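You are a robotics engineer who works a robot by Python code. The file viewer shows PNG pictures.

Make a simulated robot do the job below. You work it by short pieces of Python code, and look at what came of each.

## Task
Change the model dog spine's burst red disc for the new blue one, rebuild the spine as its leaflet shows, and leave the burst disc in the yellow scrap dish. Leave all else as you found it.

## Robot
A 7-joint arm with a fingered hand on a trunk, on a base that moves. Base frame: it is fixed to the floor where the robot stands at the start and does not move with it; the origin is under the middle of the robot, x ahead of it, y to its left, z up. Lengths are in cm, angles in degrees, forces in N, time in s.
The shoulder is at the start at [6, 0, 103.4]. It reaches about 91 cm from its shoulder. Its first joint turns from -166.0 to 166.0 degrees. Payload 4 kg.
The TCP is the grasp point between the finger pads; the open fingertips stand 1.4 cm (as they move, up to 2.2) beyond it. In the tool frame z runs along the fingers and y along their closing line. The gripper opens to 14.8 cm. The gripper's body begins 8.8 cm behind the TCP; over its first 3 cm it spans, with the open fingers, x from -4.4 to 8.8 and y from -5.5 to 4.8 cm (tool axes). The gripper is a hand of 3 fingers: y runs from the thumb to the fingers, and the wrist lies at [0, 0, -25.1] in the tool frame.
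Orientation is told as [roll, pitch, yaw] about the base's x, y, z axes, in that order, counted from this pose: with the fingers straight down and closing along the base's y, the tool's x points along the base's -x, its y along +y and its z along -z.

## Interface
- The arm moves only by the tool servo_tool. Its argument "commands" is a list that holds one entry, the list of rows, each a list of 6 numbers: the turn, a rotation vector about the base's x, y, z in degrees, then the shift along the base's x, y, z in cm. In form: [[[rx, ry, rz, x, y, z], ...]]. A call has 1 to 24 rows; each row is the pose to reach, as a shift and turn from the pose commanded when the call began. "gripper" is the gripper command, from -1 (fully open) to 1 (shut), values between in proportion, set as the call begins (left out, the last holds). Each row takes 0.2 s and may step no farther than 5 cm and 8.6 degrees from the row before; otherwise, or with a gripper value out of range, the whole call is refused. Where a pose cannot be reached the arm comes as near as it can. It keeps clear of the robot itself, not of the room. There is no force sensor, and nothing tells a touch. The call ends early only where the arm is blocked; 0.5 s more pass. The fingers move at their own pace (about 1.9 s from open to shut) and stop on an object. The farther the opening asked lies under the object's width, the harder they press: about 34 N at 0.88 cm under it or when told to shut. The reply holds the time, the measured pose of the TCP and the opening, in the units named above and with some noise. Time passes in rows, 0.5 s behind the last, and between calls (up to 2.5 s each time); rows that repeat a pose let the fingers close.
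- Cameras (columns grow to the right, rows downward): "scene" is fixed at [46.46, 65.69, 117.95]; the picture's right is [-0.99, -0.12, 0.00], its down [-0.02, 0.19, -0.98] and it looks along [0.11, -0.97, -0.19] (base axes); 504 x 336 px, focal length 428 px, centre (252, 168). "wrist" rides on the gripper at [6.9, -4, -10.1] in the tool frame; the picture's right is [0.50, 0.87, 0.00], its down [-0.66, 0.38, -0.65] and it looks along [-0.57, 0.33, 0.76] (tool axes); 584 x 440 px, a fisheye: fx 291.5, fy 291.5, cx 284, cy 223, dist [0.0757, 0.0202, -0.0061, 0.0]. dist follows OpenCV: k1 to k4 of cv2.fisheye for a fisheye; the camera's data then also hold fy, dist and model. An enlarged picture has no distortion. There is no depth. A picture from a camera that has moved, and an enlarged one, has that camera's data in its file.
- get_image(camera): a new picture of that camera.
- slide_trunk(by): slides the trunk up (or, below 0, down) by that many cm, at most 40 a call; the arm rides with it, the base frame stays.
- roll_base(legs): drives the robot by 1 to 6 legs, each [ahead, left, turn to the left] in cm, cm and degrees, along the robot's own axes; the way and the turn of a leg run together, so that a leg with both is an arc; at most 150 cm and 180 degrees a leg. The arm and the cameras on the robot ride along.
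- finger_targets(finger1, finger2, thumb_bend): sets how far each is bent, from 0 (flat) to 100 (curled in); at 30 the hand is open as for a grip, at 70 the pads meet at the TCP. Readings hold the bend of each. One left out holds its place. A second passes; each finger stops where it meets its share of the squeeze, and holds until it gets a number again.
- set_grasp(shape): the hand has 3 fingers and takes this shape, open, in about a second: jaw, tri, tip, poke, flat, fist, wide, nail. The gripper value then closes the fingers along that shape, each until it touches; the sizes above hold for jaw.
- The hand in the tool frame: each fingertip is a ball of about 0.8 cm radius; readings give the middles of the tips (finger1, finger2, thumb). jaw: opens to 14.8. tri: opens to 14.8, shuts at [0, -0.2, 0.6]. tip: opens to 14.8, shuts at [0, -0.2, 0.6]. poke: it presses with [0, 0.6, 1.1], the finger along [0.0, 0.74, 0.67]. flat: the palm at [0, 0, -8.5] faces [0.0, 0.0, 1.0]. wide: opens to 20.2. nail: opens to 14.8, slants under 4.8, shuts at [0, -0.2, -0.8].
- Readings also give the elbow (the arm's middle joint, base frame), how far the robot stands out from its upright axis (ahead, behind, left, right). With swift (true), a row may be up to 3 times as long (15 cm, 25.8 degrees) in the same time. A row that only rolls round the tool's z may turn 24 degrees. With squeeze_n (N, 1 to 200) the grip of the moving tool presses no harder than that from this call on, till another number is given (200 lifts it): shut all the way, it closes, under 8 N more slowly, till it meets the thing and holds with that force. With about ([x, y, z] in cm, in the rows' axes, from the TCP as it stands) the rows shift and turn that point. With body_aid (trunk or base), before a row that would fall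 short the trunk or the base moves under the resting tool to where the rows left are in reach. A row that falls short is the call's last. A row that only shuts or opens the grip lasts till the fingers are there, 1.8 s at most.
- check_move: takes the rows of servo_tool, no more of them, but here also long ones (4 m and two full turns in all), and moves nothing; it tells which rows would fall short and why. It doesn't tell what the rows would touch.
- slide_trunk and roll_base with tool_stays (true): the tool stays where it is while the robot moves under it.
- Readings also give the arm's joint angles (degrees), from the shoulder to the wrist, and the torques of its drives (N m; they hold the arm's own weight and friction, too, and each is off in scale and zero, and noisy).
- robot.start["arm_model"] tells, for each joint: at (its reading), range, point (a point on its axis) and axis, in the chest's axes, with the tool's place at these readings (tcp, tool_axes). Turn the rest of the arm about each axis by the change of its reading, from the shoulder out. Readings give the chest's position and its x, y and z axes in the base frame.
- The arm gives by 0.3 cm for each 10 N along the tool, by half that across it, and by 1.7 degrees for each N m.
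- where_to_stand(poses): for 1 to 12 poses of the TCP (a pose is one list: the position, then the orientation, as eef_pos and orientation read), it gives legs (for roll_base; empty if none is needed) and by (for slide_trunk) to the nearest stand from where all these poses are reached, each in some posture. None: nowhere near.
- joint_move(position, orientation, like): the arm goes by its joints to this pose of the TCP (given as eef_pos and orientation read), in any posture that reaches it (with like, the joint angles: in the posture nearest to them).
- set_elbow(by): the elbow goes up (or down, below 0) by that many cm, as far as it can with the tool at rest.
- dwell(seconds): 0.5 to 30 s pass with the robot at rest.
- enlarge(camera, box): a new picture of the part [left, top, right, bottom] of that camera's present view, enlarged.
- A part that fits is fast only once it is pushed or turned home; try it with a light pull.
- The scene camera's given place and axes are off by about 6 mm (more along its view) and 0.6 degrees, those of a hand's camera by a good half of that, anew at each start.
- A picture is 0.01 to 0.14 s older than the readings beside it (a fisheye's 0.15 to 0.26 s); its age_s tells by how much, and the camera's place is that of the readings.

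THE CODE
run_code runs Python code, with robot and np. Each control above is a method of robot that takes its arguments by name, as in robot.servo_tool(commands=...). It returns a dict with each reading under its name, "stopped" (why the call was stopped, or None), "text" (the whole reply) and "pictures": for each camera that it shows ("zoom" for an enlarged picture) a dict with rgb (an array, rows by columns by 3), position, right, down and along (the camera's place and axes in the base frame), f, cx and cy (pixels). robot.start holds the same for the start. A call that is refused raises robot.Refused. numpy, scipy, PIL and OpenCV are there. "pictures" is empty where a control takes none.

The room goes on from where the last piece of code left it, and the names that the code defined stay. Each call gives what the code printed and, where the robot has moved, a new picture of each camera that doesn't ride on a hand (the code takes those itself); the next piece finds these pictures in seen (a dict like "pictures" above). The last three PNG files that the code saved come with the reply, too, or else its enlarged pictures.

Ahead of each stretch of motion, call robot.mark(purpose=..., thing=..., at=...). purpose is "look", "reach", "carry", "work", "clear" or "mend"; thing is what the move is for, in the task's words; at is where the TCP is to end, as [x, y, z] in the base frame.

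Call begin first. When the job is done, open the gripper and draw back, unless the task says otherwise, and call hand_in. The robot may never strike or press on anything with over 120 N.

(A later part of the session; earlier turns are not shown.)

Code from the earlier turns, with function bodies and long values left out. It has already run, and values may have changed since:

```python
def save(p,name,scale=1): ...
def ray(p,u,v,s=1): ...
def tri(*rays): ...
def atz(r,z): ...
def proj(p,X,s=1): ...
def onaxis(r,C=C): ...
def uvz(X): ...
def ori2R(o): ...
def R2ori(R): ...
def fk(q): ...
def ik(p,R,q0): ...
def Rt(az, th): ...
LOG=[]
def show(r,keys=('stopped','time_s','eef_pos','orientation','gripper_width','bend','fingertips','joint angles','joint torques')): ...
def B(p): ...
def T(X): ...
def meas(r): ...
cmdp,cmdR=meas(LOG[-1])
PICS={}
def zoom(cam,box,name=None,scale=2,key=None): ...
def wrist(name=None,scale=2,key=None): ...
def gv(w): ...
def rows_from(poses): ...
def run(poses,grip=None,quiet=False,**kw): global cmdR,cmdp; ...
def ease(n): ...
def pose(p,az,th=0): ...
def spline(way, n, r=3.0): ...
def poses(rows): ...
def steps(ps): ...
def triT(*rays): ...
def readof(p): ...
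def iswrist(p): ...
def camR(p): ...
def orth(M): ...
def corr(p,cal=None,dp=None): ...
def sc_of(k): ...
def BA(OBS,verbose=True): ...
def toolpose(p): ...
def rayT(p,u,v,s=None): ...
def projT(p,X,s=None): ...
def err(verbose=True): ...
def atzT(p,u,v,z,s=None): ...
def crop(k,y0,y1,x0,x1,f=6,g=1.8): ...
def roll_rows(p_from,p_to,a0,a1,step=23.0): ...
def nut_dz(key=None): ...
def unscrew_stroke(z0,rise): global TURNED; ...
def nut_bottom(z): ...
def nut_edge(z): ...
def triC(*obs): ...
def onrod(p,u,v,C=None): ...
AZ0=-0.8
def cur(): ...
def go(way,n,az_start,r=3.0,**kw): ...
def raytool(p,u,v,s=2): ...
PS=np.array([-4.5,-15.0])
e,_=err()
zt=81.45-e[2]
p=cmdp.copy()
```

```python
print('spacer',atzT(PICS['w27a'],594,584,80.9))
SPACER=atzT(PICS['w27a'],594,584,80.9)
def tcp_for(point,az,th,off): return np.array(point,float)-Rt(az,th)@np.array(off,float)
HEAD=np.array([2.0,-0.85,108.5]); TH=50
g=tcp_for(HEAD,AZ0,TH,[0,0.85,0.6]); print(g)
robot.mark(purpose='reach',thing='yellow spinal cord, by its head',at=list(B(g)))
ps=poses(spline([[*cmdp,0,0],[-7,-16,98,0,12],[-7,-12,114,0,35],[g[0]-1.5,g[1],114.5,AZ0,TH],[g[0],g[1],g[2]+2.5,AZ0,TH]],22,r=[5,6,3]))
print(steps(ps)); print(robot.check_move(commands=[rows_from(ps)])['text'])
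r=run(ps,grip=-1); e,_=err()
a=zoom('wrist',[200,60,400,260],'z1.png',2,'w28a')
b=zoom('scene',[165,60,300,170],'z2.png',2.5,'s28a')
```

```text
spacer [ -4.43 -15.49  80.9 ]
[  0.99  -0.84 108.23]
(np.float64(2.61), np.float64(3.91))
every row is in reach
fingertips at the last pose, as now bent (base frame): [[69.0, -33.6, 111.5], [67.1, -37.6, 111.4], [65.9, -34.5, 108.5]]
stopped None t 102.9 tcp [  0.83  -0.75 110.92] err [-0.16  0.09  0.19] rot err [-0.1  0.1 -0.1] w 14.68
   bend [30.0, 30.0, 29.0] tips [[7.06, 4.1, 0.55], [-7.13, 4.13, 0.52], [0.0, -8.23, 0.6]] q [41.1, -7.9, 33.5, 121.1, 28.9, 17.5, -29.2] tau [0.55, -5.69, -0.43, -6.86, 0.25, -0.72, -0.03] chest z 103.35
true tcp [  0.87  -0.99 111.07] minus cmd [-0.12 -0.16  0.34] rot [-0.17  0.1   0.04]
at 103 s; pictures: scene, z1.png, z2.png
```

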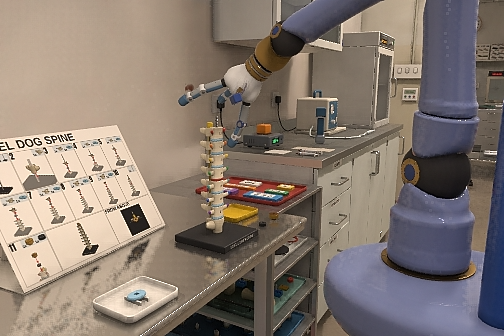

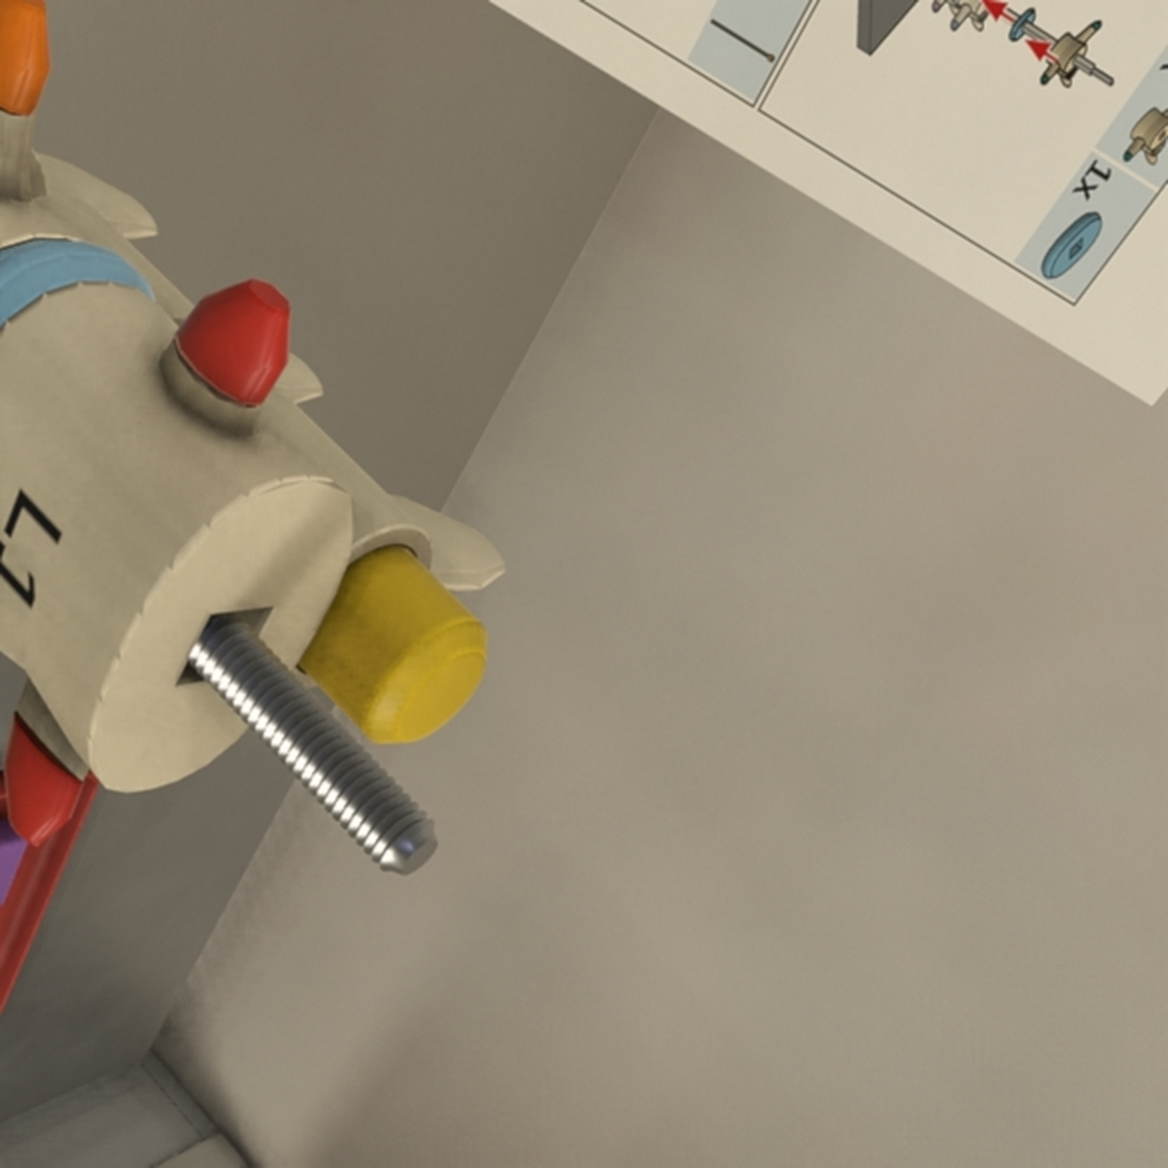

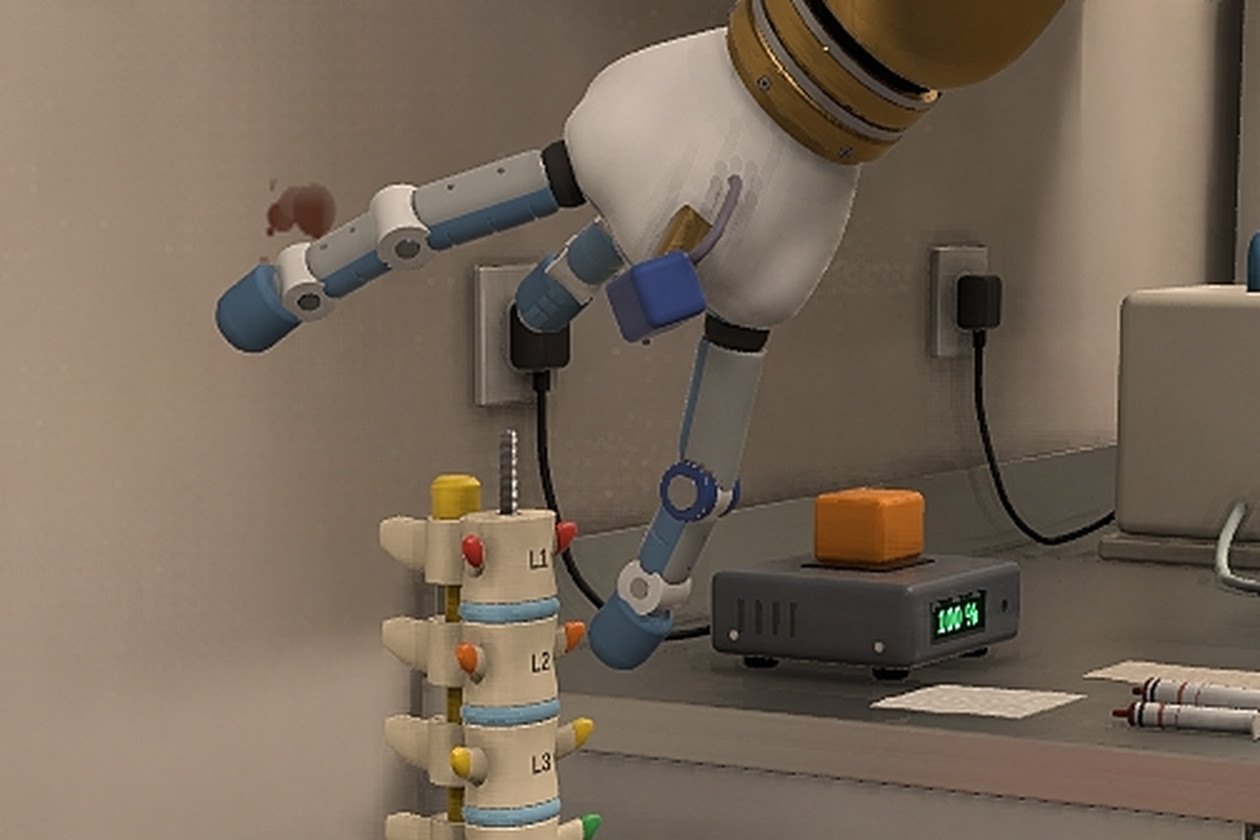

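```python
rod_,e1=triC(('w28a',412,853),('s24a',623,382)); hd,e2=triC(('w28a',433,688),('s24a',500,492))
tp,_=toolpose(PICS['w28a']); print(rod_,e1,hd,e2,tp)
print('rod via plane',atzT(PICS['w28a'],412,853,110.37))
```

```text
[ -0.2   -0.67 110.33] [0.06 0.06] [  1.81  -0.66 108.77] [0.08 0.08] [  0.87  -0.99 111.07]
rod via plane [ -0.44  -0.54 110.37]
at 103 s; pictures: none, as the robot has not moved
```

```python
g=cmdp+[0.0,0.2,-2.78]
r=go([[*g,AZ0,TH]],5,AZ0,squeeze_n=8); err()
def fingers(**kw):
    r=robot.finger_targets(**kw); LOG.append(r); r['cmd']=(cmdp.copy(),cmdR.copy()); print('t',r['time_s'],'bend',r['bend'],'tips',r['fingertips'],'stopped',r['stopped']); return r
r=fingers(finger1=61,finger2=61)
a=zoom('wrist',[215,130,365,280],'z1.png',2,'w29a')
b=zoom('scene',[182,100,252,147],'z2.png',2.5,'s29a')
```

```text
steps (np.float64(0.74), 0)
stopped None t 104.2 tcp [  0.91  -0.65 108.1 ] err [-0.09 -0.01  0.15] rot err [-0.1  0.1 -0.1] w 14.68
   bend [30.0, 30.0, 29.0] tips [[7.06, 4.1, 0.55], [-7.13, 4.13, 0.52], [0.0, -8.23, 0.6]] q [38.6, -5.4, 32.5, 124.4, 31.5, 11.9, -32.5] tau [0.21, -5.9, -0.33, -6.9, 0.17, -0.66, -0.05] chest z 103.35
true tcp [  1.01  -0.98 108.1 ] minus cmd [ 0.01 -0.35  0.15] rot [-0.14  0.05 -0.03]
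t 105.5 bend [40.0, 40.0, 32.0] tips [[5.46, 3.17, 0.95], [-5.3, 3.14, 0.99], [0.0, -8.23, 0.6]] stopped None
at 105 s; pictures: scene, z1.png, z2.png
```

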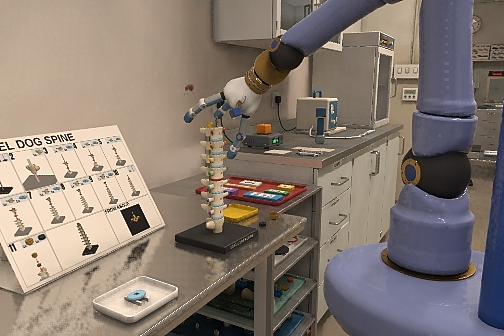

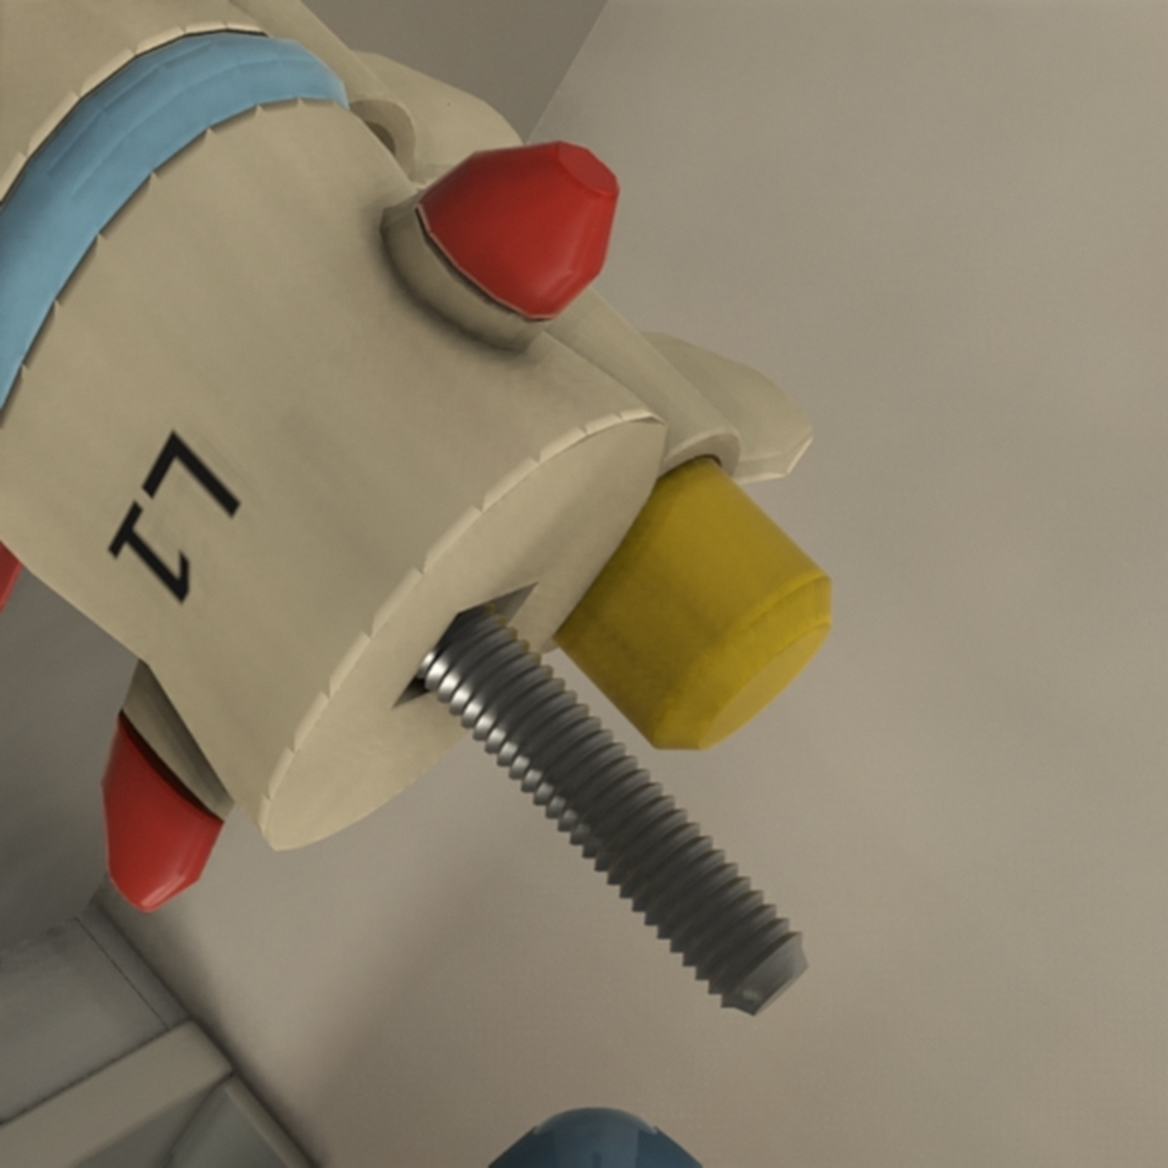

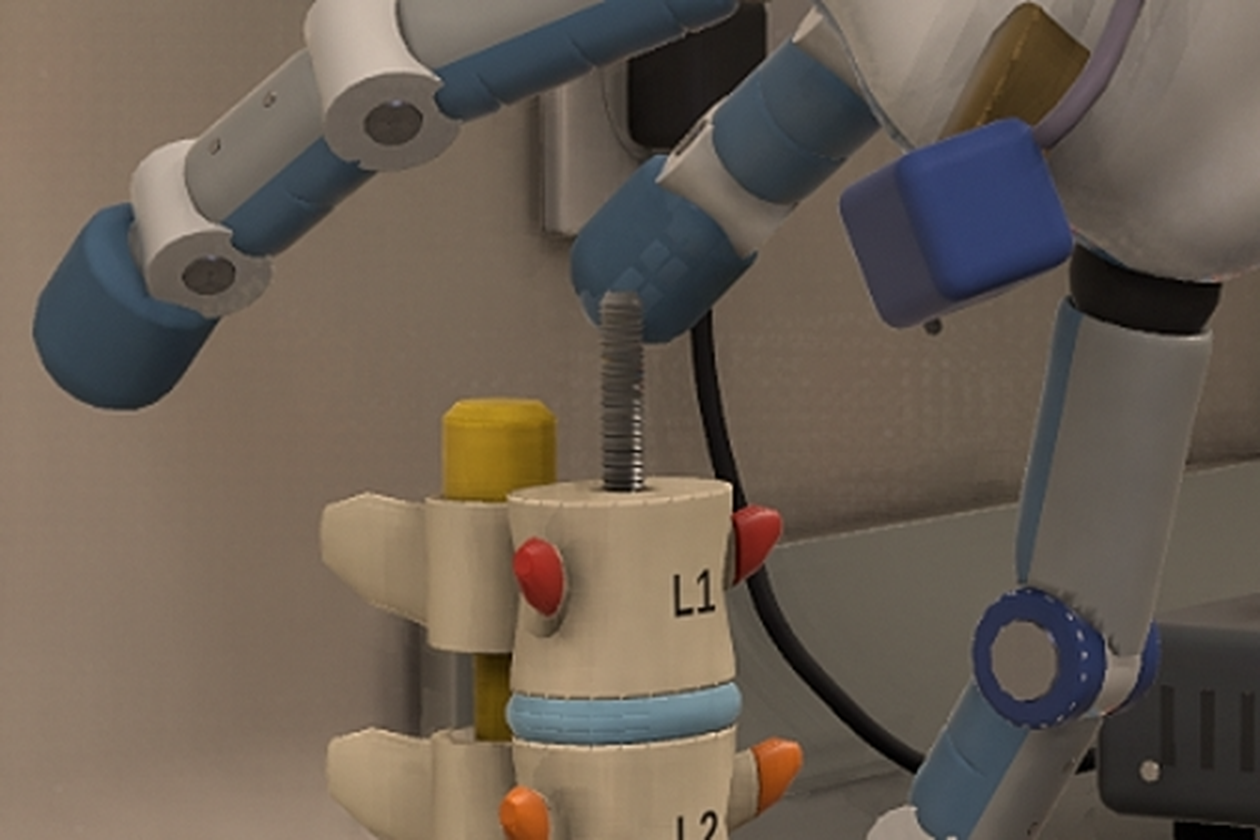

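```python
def dwell(s):
    r=robot.dwell(seconds=s); LOG.append(r); r['cmd']=(cmdp.copy(),cmdR.copy()); print('t',r['time_s'],'bend',r['bend'],'tips',r['fingertips'],'tau',r['joint torques']); return r
r=dwell(1.5)
a=zoom('wrist',[215,130,365,280],'z1.png',2,'w30a')
b=zoom('scene',[182,100,252,147],'z2.png',2.5,'s30a')
```

```text
t 107.0 bend [56.0, 56.0, 33.0] tips [[2.78, 1.62, 1.03], [-2.68, 1.63, 0.92], [0.0, -8.23, 0.6]] tau [0.46, -5.75, -0.14, -6.95, 0.11, -0.66, -0.02]
at 107 s; pictures: scene, z1.png, z2.png
```

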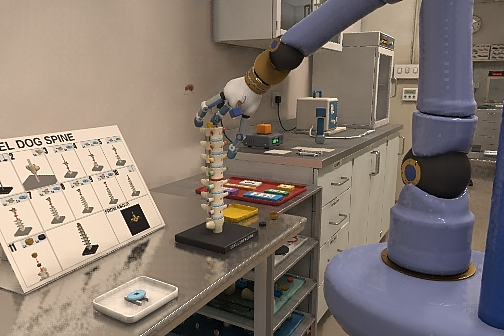

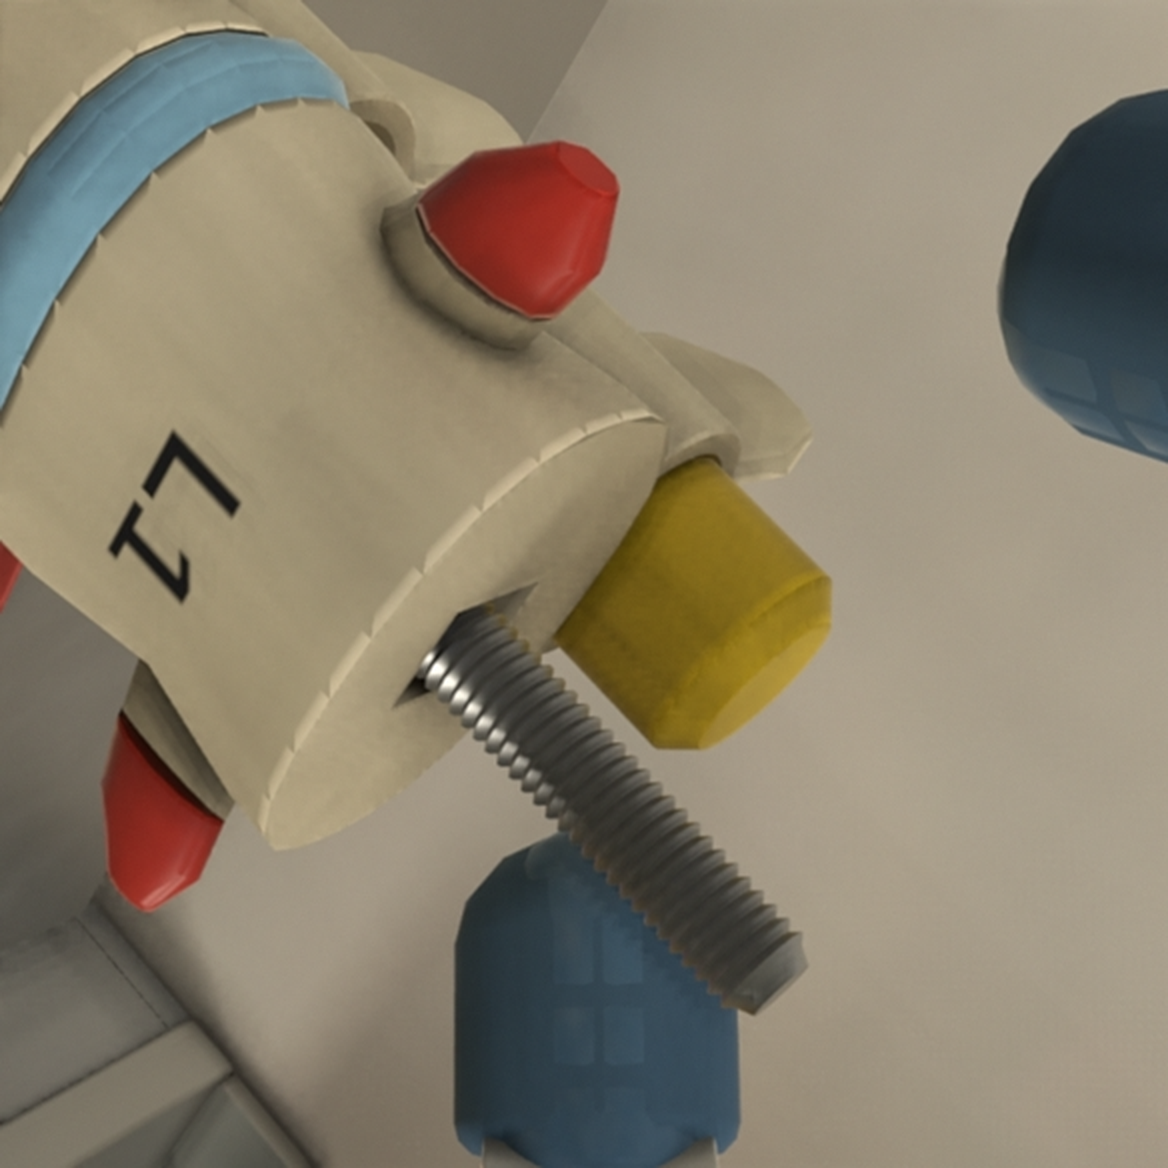

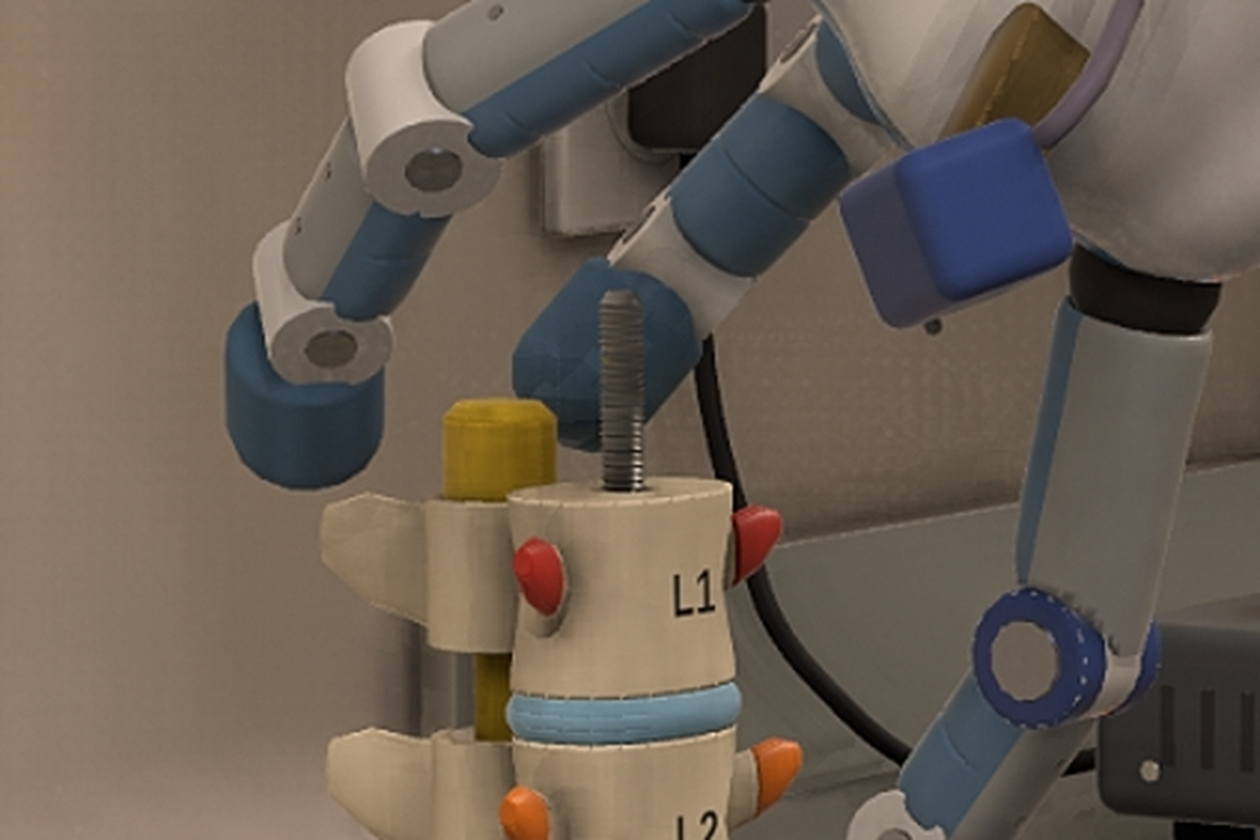

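```python
p=PICS['w30a']; tp,tR=toolpose(p); print('tcp',tp)
hd,e2=triC(('w30a',771,680),('s30a',500,402)); print(hd,e2,'tool',tR.T@(hd-tp))
rod_,e1=triC(('w30a',781,986),('s30a',623,292)); print(rod_,e1,'tool',tR.T@(rod_-tp))
# from the head's width
o,d1=raytool(p,829,578);_,d2=raytool(p,654,745); ang=np.arccos(d1@d2); dist=0.75/np.sin(ang/2); dm=(d1+d2)/np.linalg.norm(d1+d2); print('chamfer level centre',o+dist*dm,dist)
o,d1=rayT(PICS['s30a'],443,450);_,d2=rayT(PICS['s30a'],556,450); print('dia',np.arccos(d1@d2)*np.linalg.norm(hd-o))
# where the scene camera sees the tips
for t in LOG[-1]['fingertips'][:2]: print(projT(PICS['s30a'],tp+tR@np.array(t)),projT(p,tp+tR@np.array(t)))
```

```text
tcp [  0.99  -0.99 108.12]
[  2.09  -0.96 108.77] [0.03 0.03] tool [0.04 1.2  0.43]
[  0.14  -1.08 110.31] [0.03 0.03] tool [-0.11  1.14 -2.06]
chamfer level centre [0.06 0.94 0.45] 13.606313878354431
dia 1.505569722177809
[328.58 422.29] [1087.52  329.36]
[584.22 385.64] [608.97 911.52]
at 107 s; pictures: none, as the robot has not moved
```

```python
r=fingers(finger1=74,finger2=74) if False else None
g=cmdp+[-0.12,0,0.1]
r=run([pose(g,AZ0,TH)]); 
r=fingers(finger1=74,finger2=74); r=dwell(0.5)
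a=zoom('wrist',[215,130,365,280],'z1.png',2,'w31a')
b=zoom('scene',[182,100,252,147],'z2.png',2.5,'s31a')
```

```text
stopped None t 107.7 tcp [  0.94  -0.63 108.28] err [0.07 0.   0.23] rot err [-0.1  0.1 -0.1] w 8.31
   bend [59.0, 59.0, 33.0] tips [[2.28, 1.4, 0.83], [-2.3, 1.3, 0.81], [0.0, -8.23, 0.6]] q [38.8, -5.7, 32.7, 124.4, 31.2, 12.1, -32.1] tau [0.43, -5.59, -0.16, -7.03, 0.2, -0.7, -0.05] chest z 103.35
t 109.0 bend [66.0, 65.0, 33.0] tips [[1.35, 0.76, 0.65], [-1.51, 0.74, 0.58], [0.0, -8.23, 0.6]] stopped None
t 109.5 bend [66.0, 65.0, 33.0] tips [[1.28, 0.71, 0.57], [-1.51, 0.74, 0.58], [0.0, -8.23, 0.6]] tau [0.37, -5.45, -0.24, -6.01, 0.15, -0.33, -0.04]
at 110 s; pictures: scene, z1.png, z2.png
```

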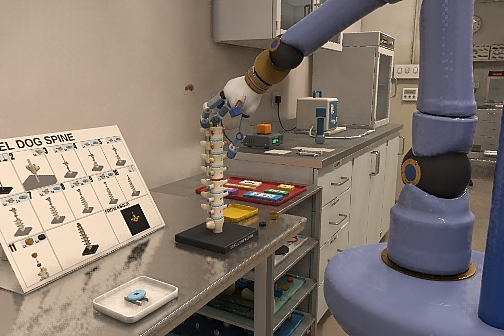

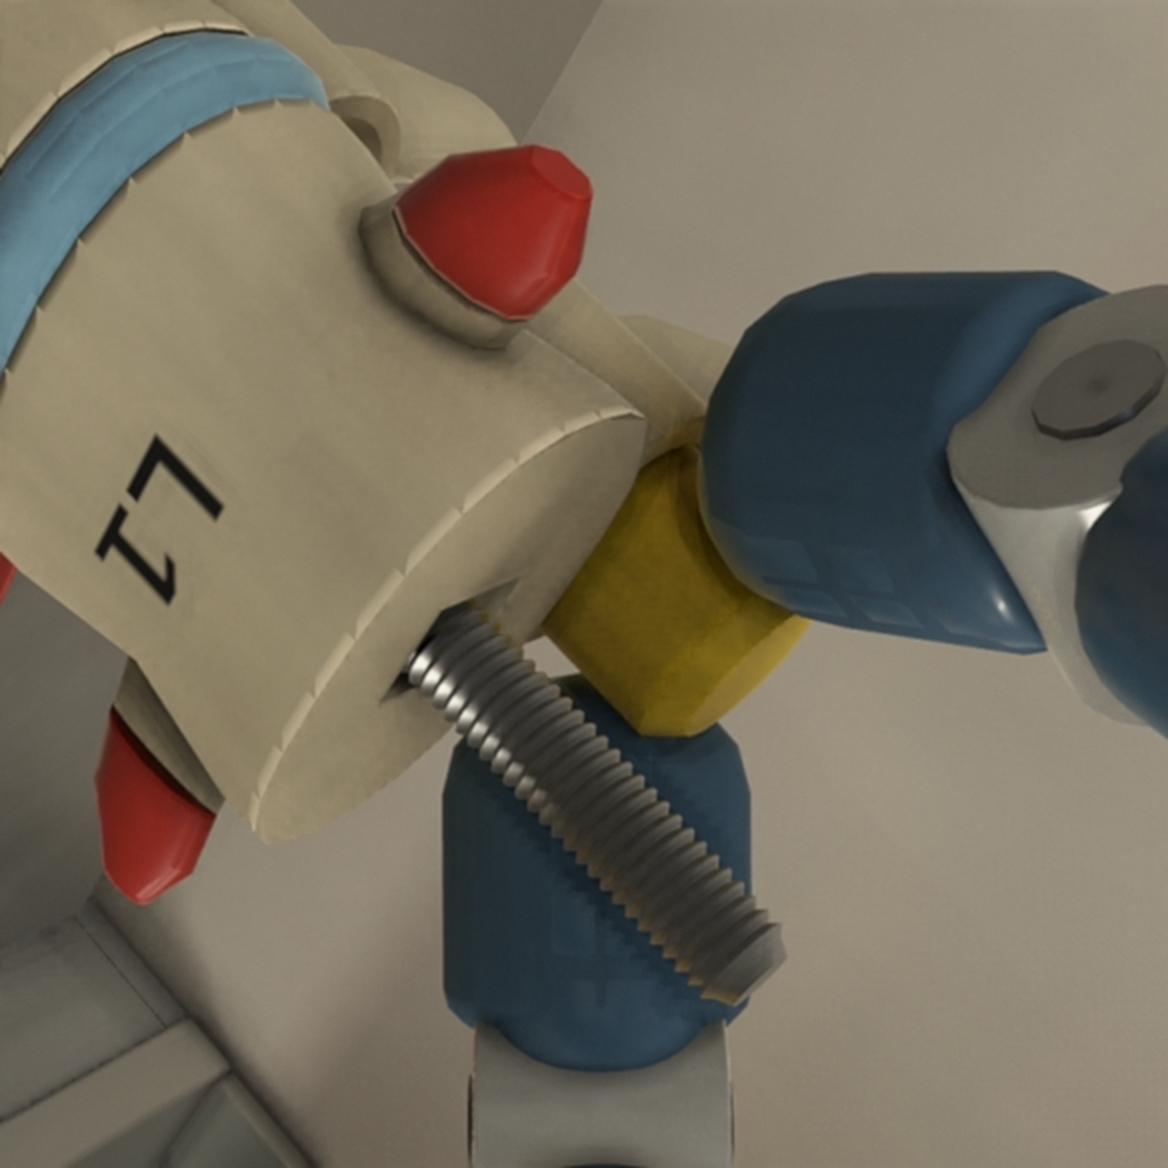

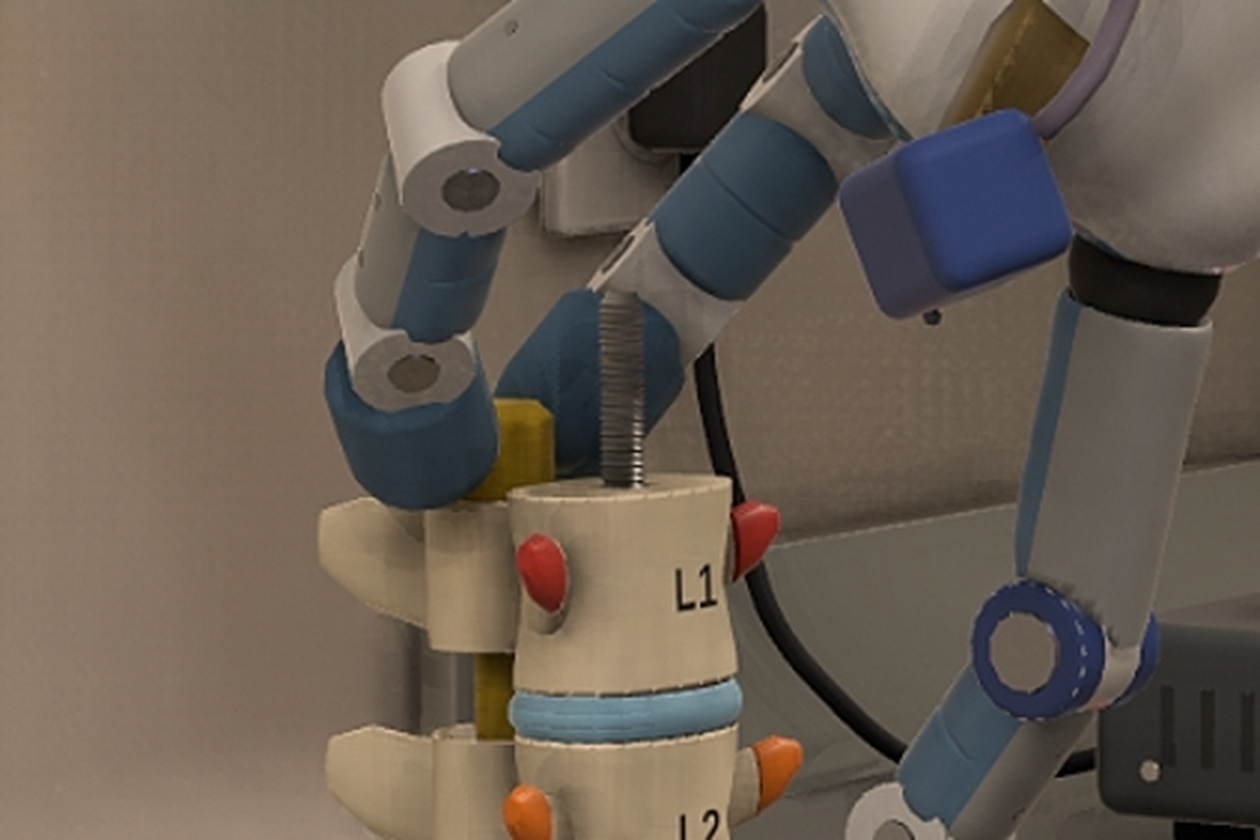

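```python
CORD_CMD=cmdp.copy()
robot.mark(purpose='carry',thing='yellow spinal cord, out of the canal',at=list(B(cmdp+[0,0,27])))
p=cmdp.copy()
r=run([pose(p+[0,0,h],AZ0,TH) for h in (0.2,0.6,1.3,2.2,3.1,3.7,4.0)]); err()
a=zoom('wrist',[215,130,365,280],'z1.png',2,'w32a')
b=zoom('scene',[150,95,290,235],'z2.png',2.5,'s32a')
c=zoom('scene',[182,180,252,227],'z3.png',2.5,'s32b')
```

```text
stopped None t 111.2 tcp [  0.76  -0.69 112.12] err [-0.11 -0.06  0.07] rot err [-0.1  0.1 -0.1] w 7.44
   bend [66.0, 65.0, 33.0] tips [[1.28, 0.71, 0.57], [-1.51, 0.74, 0.58], [0.0, -8.23, 0.6]] q [41.3, -8.7, 33.4, 119.2, 26.8, 20.0, -26.7] tau [0.19, -5.04, -0.62, -7.33, 0.27, -0.75, -0.05] chest z 103.35
true tcp [  0.77  -0.96 112.22] minus cmd [-0.1  -0.32  0.16] rot [-0.08  0.2   0.03]
at 111 s; pictures: scene, z1.png, z2.png, z3.png
```

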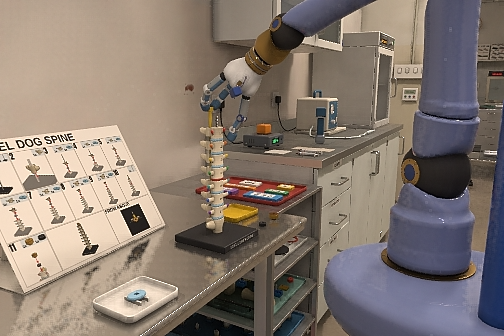

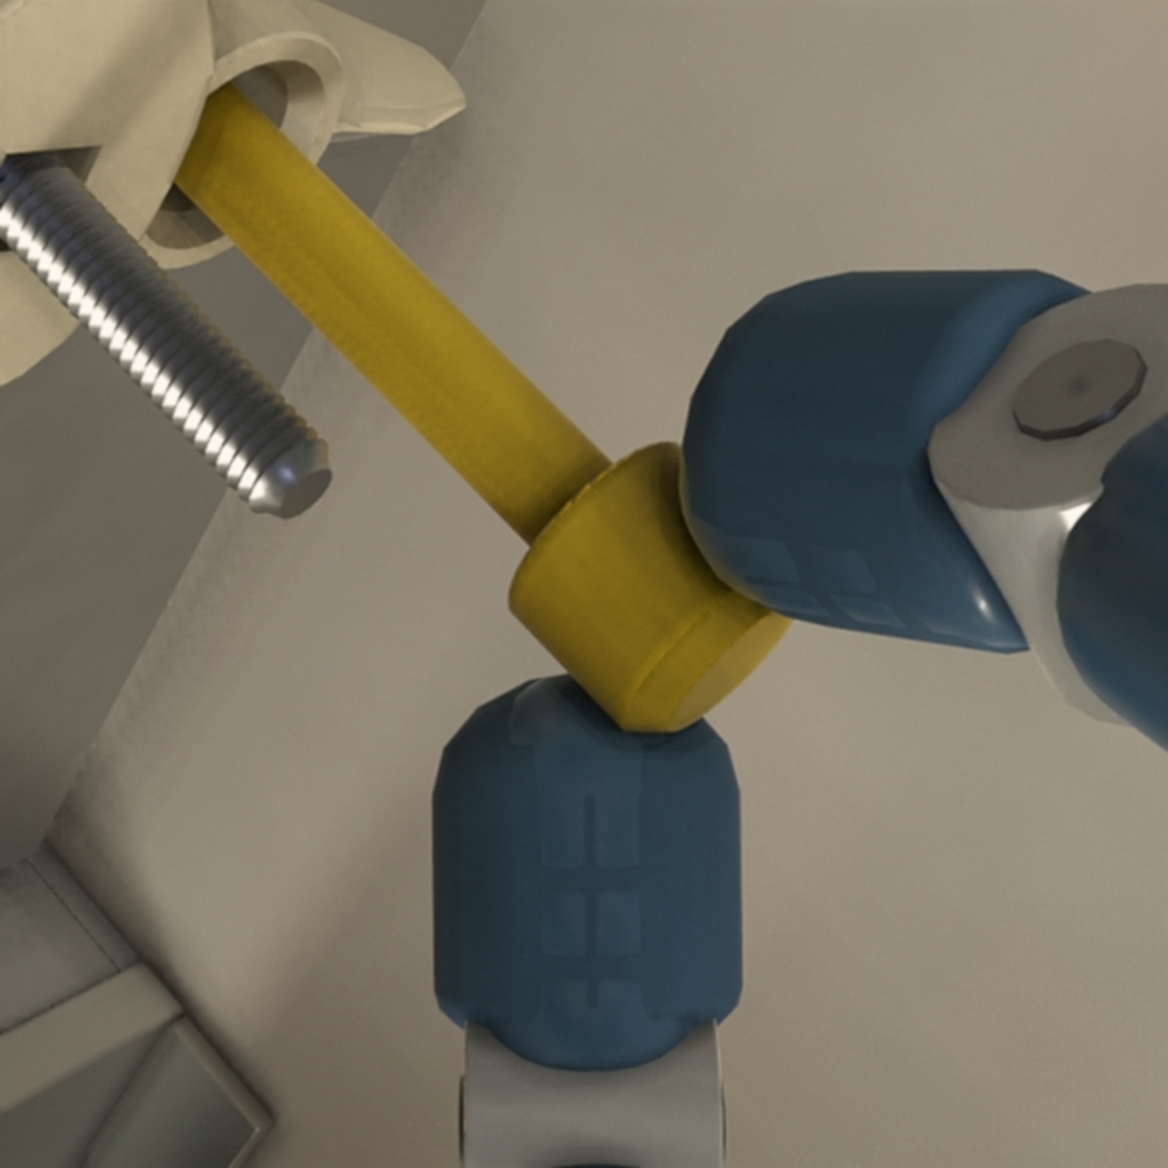

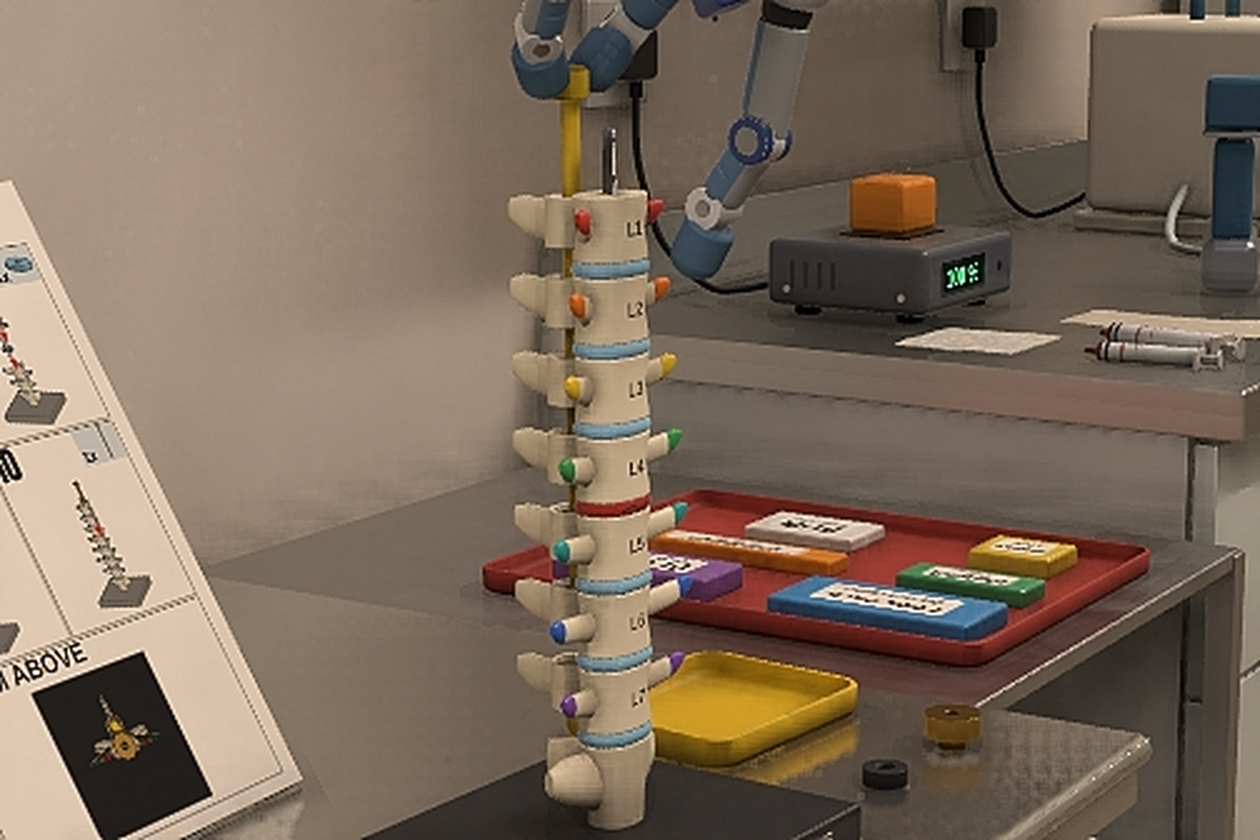

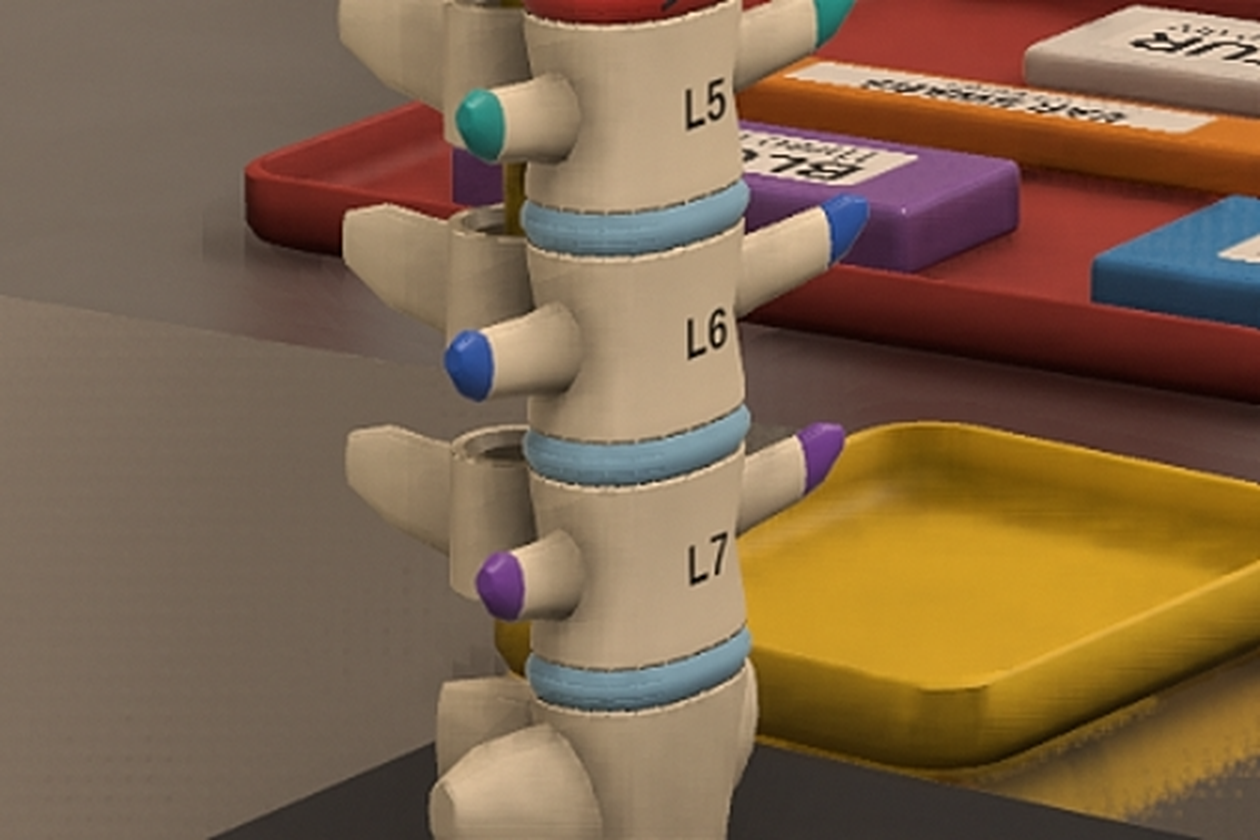

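```python
p=CORD_CMD+[0.12,0,26.5]
r=go([[p[0],p[1],cmdp[2]+3,AZ0,TH],[*p,AZ0,TH]],16,AZ0,r=1); err()
a=wrist('z1.png',2,'w33')
b=zoom('scene',[130,0,330,150],'z2.png',2.5,'s33a')
c=zoom('scene',[182,95,252,142],'z3.png',2.5,'s33b')
```

```text
steps (np.float64(1.89), 0)
stopped None t 114.8 tcp [  0.95  -0.64 134.55] err [-0.05 -0.   -0.  ] rot err [ 0.   0.2 -0. ] w 7.43
   bend [66.0, 65.0, 33.0] tips [[1.3, 0.62, 0.55], [-1.51, 0.74, 0.58], [0.0, -8.23, 0.6]] q [48.2, -5.2, 39.1, 75.5, 10.2, 59.1, -8.4] tau [0.53, -5.42, -0.49, -6.56, 0.23, -0.91, -0.06] chest z 103.43
true tcp [  0.97  -0.92 134.82] minus cmd [-0.03 -0.29  0.27] rot [-0.12  0.24  0.02]
at 115 s; pictures: scene, z1.png, z2.png, z3.png
```

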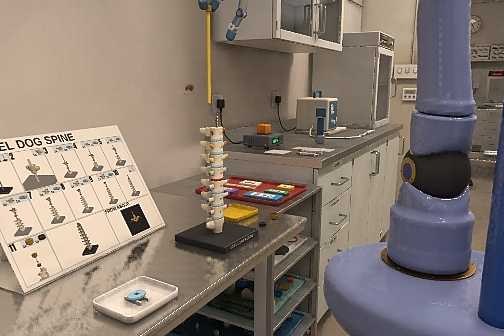

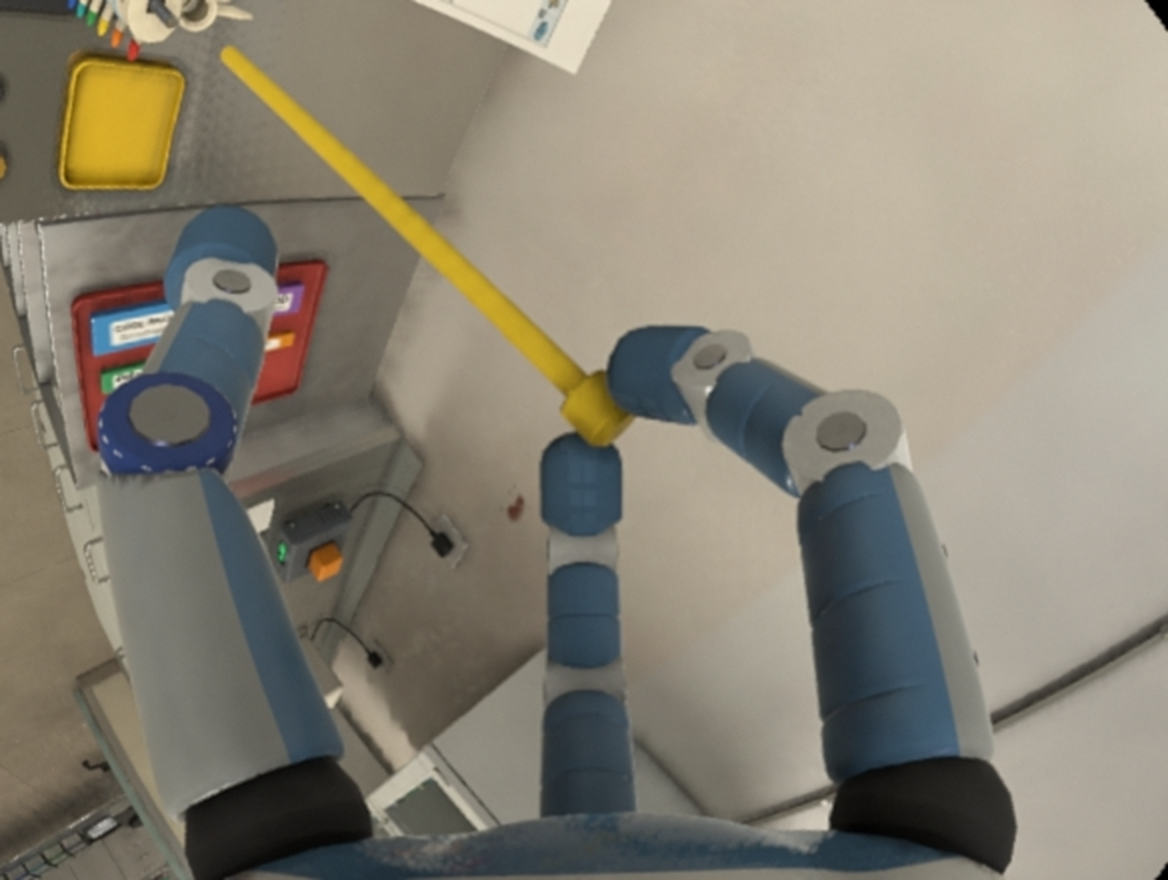

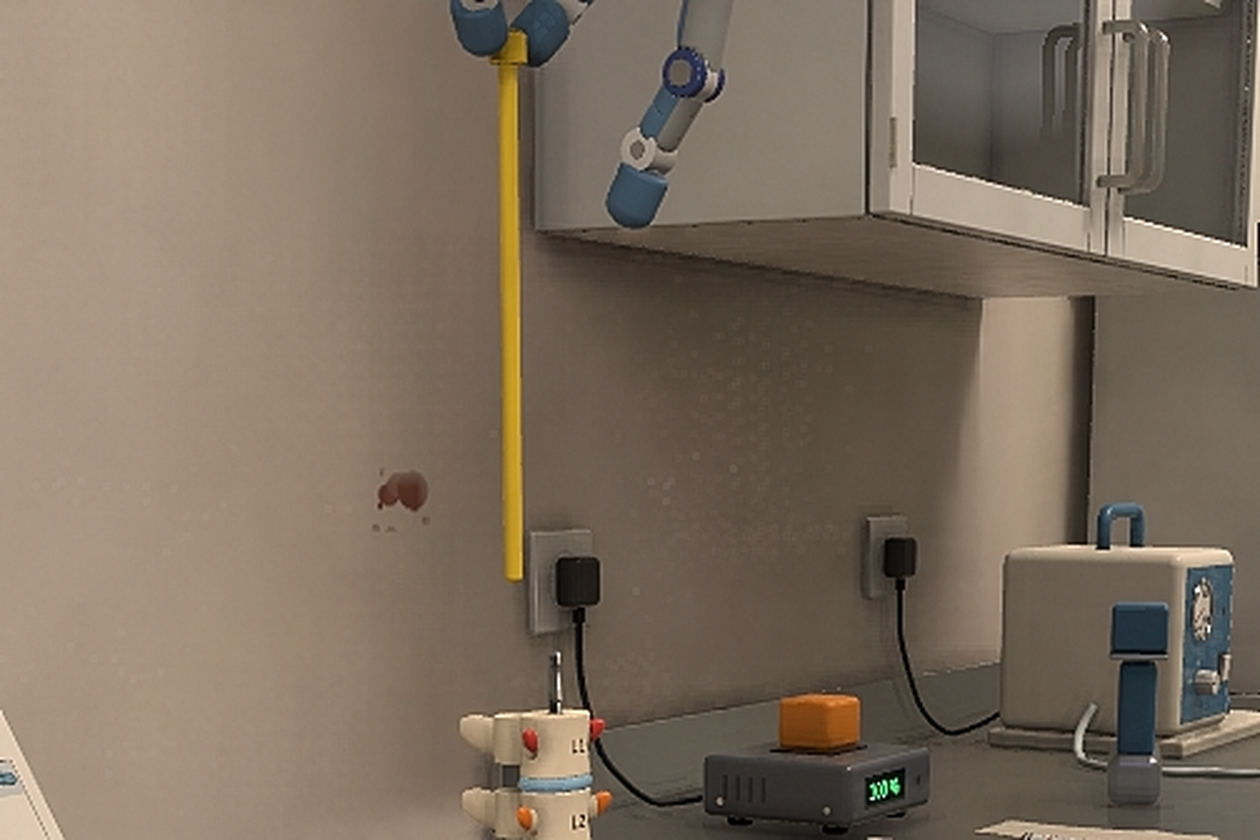

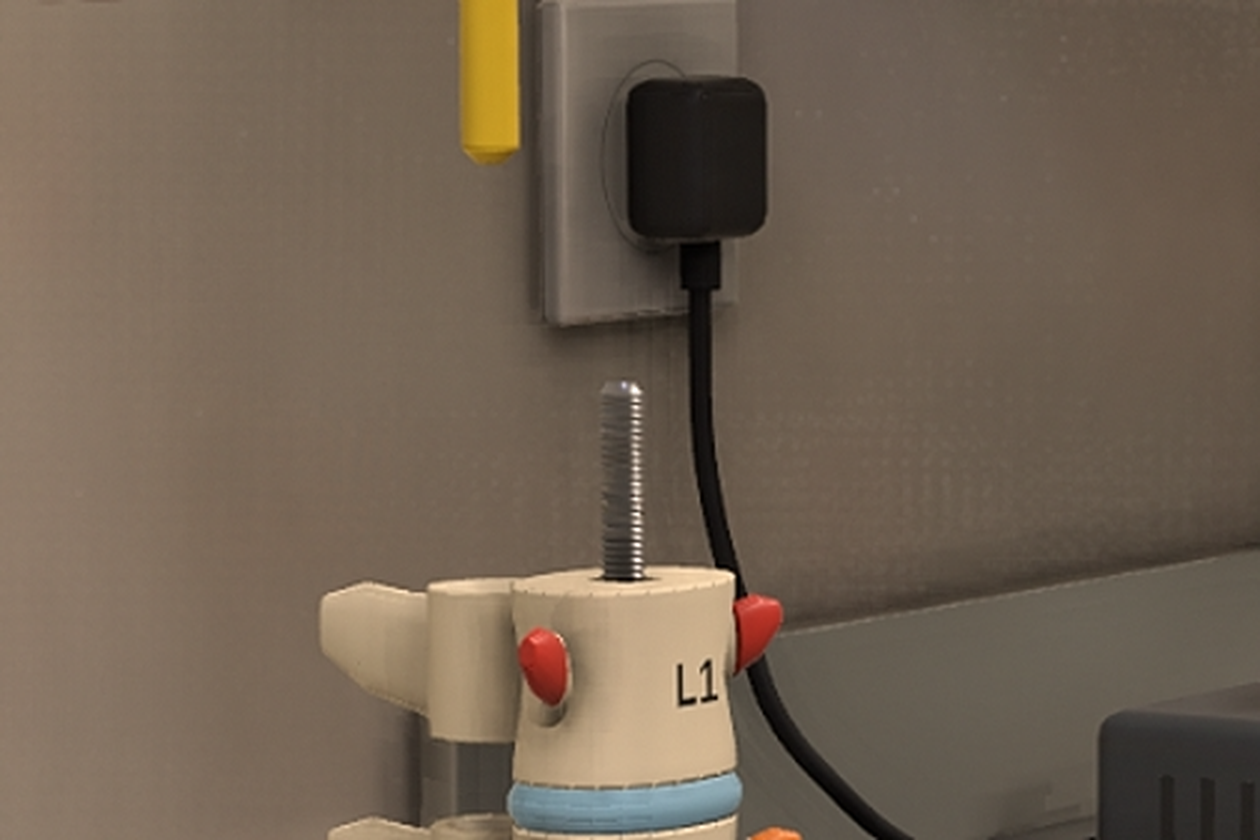

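```python
OFFC=np.array([-0.1,0.7,0.57])
def pposes(rows,off): return [(tcp_for(x[:3],x[3],x[4],off),Rt(x[3],x[4])) for x in rows]
def pinchpt(off): return cmdp+cmdR@off
PC=np.array([4.0,29.5])
robot.mark(purpose='carry',thing='yellow spinal cord, to lie on the table',at=list(B([*PC,81.3])))
rows=spline([[*pinchpt(OFFC),AZ0,TH],[2.5,9,133,-15,42],[3,22,118,-55,12],[*PC,104,-90,-20]],24,r=[6,8])
ps=pposes(rows,OFFC); print(steps(ps)); cm=robot.check_move(commands=[rows_from(ps)]); print(cm['text'])
# where the cord's end would be, held or hanging
cdir=Rt(AZ0,TH).T@np.array([0,0,-1.])
for x,(p,R) in list(zip(rows,ps))[::3]: print(x, x[:3]+21.8*R@cdir, p-25.1*R[:,2])
```

```text
(np.float64(2.53), np.float64(6.58))
would fall short: row 13, 14, 15, 16, 17, 18 (row 13: joint 6 at its end (1 is at the shoulder); short by 1.9 cm and 5.0 degrees; another posture of the arm reaches the last pose; with body_aid the robot looks for a place from which the rows are in reach)
fingertips at the last pose, as now bent (base frame): [[83.8, -9.3, 104.1], [81.2, -8.3, 104.1], [86.1, -1.2, 107.1]]
[  1.93   0.08 134.58  -2.    49.32] [  1.67   0.09 112.78] [-17.98   0.88 150.78]
[  2.21   4.5  133.78  -8.46  45.67] [  0.59   4.74 112.04] [-16.42   7.37 151.22]
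[  2.54  10.25 131.22 -19.4   38.6 ] [ -1.52  11.68 109.85] [-13.05  15.84 150.84]
[  2.73  15.09 125.98 -33.73  27.95] [ -4.07  19.63 105.77] [ -7.73  22.2  148.32]
[  2.94  19.99 120.19 -49.1   16.29] [ -4.98  29.14 102.06] [ -2.14  26.01 144.64]
[  3.26  23.92 114.37 -64.07   3.67] [-3.63 38.1  99.31] [  2.33  26.07 139.94]
[  3.63  26.72 109.19 -77.01  -8.13] [-0.53 44.76 97.68] [  4.39  23.88 134.71]
[  3.9   28.73 105.43 -86.43 -16.73] [ 2.65 48.72 96.82] [  4.42  22.03 130.21]
at 115 s; pictures: scene
```

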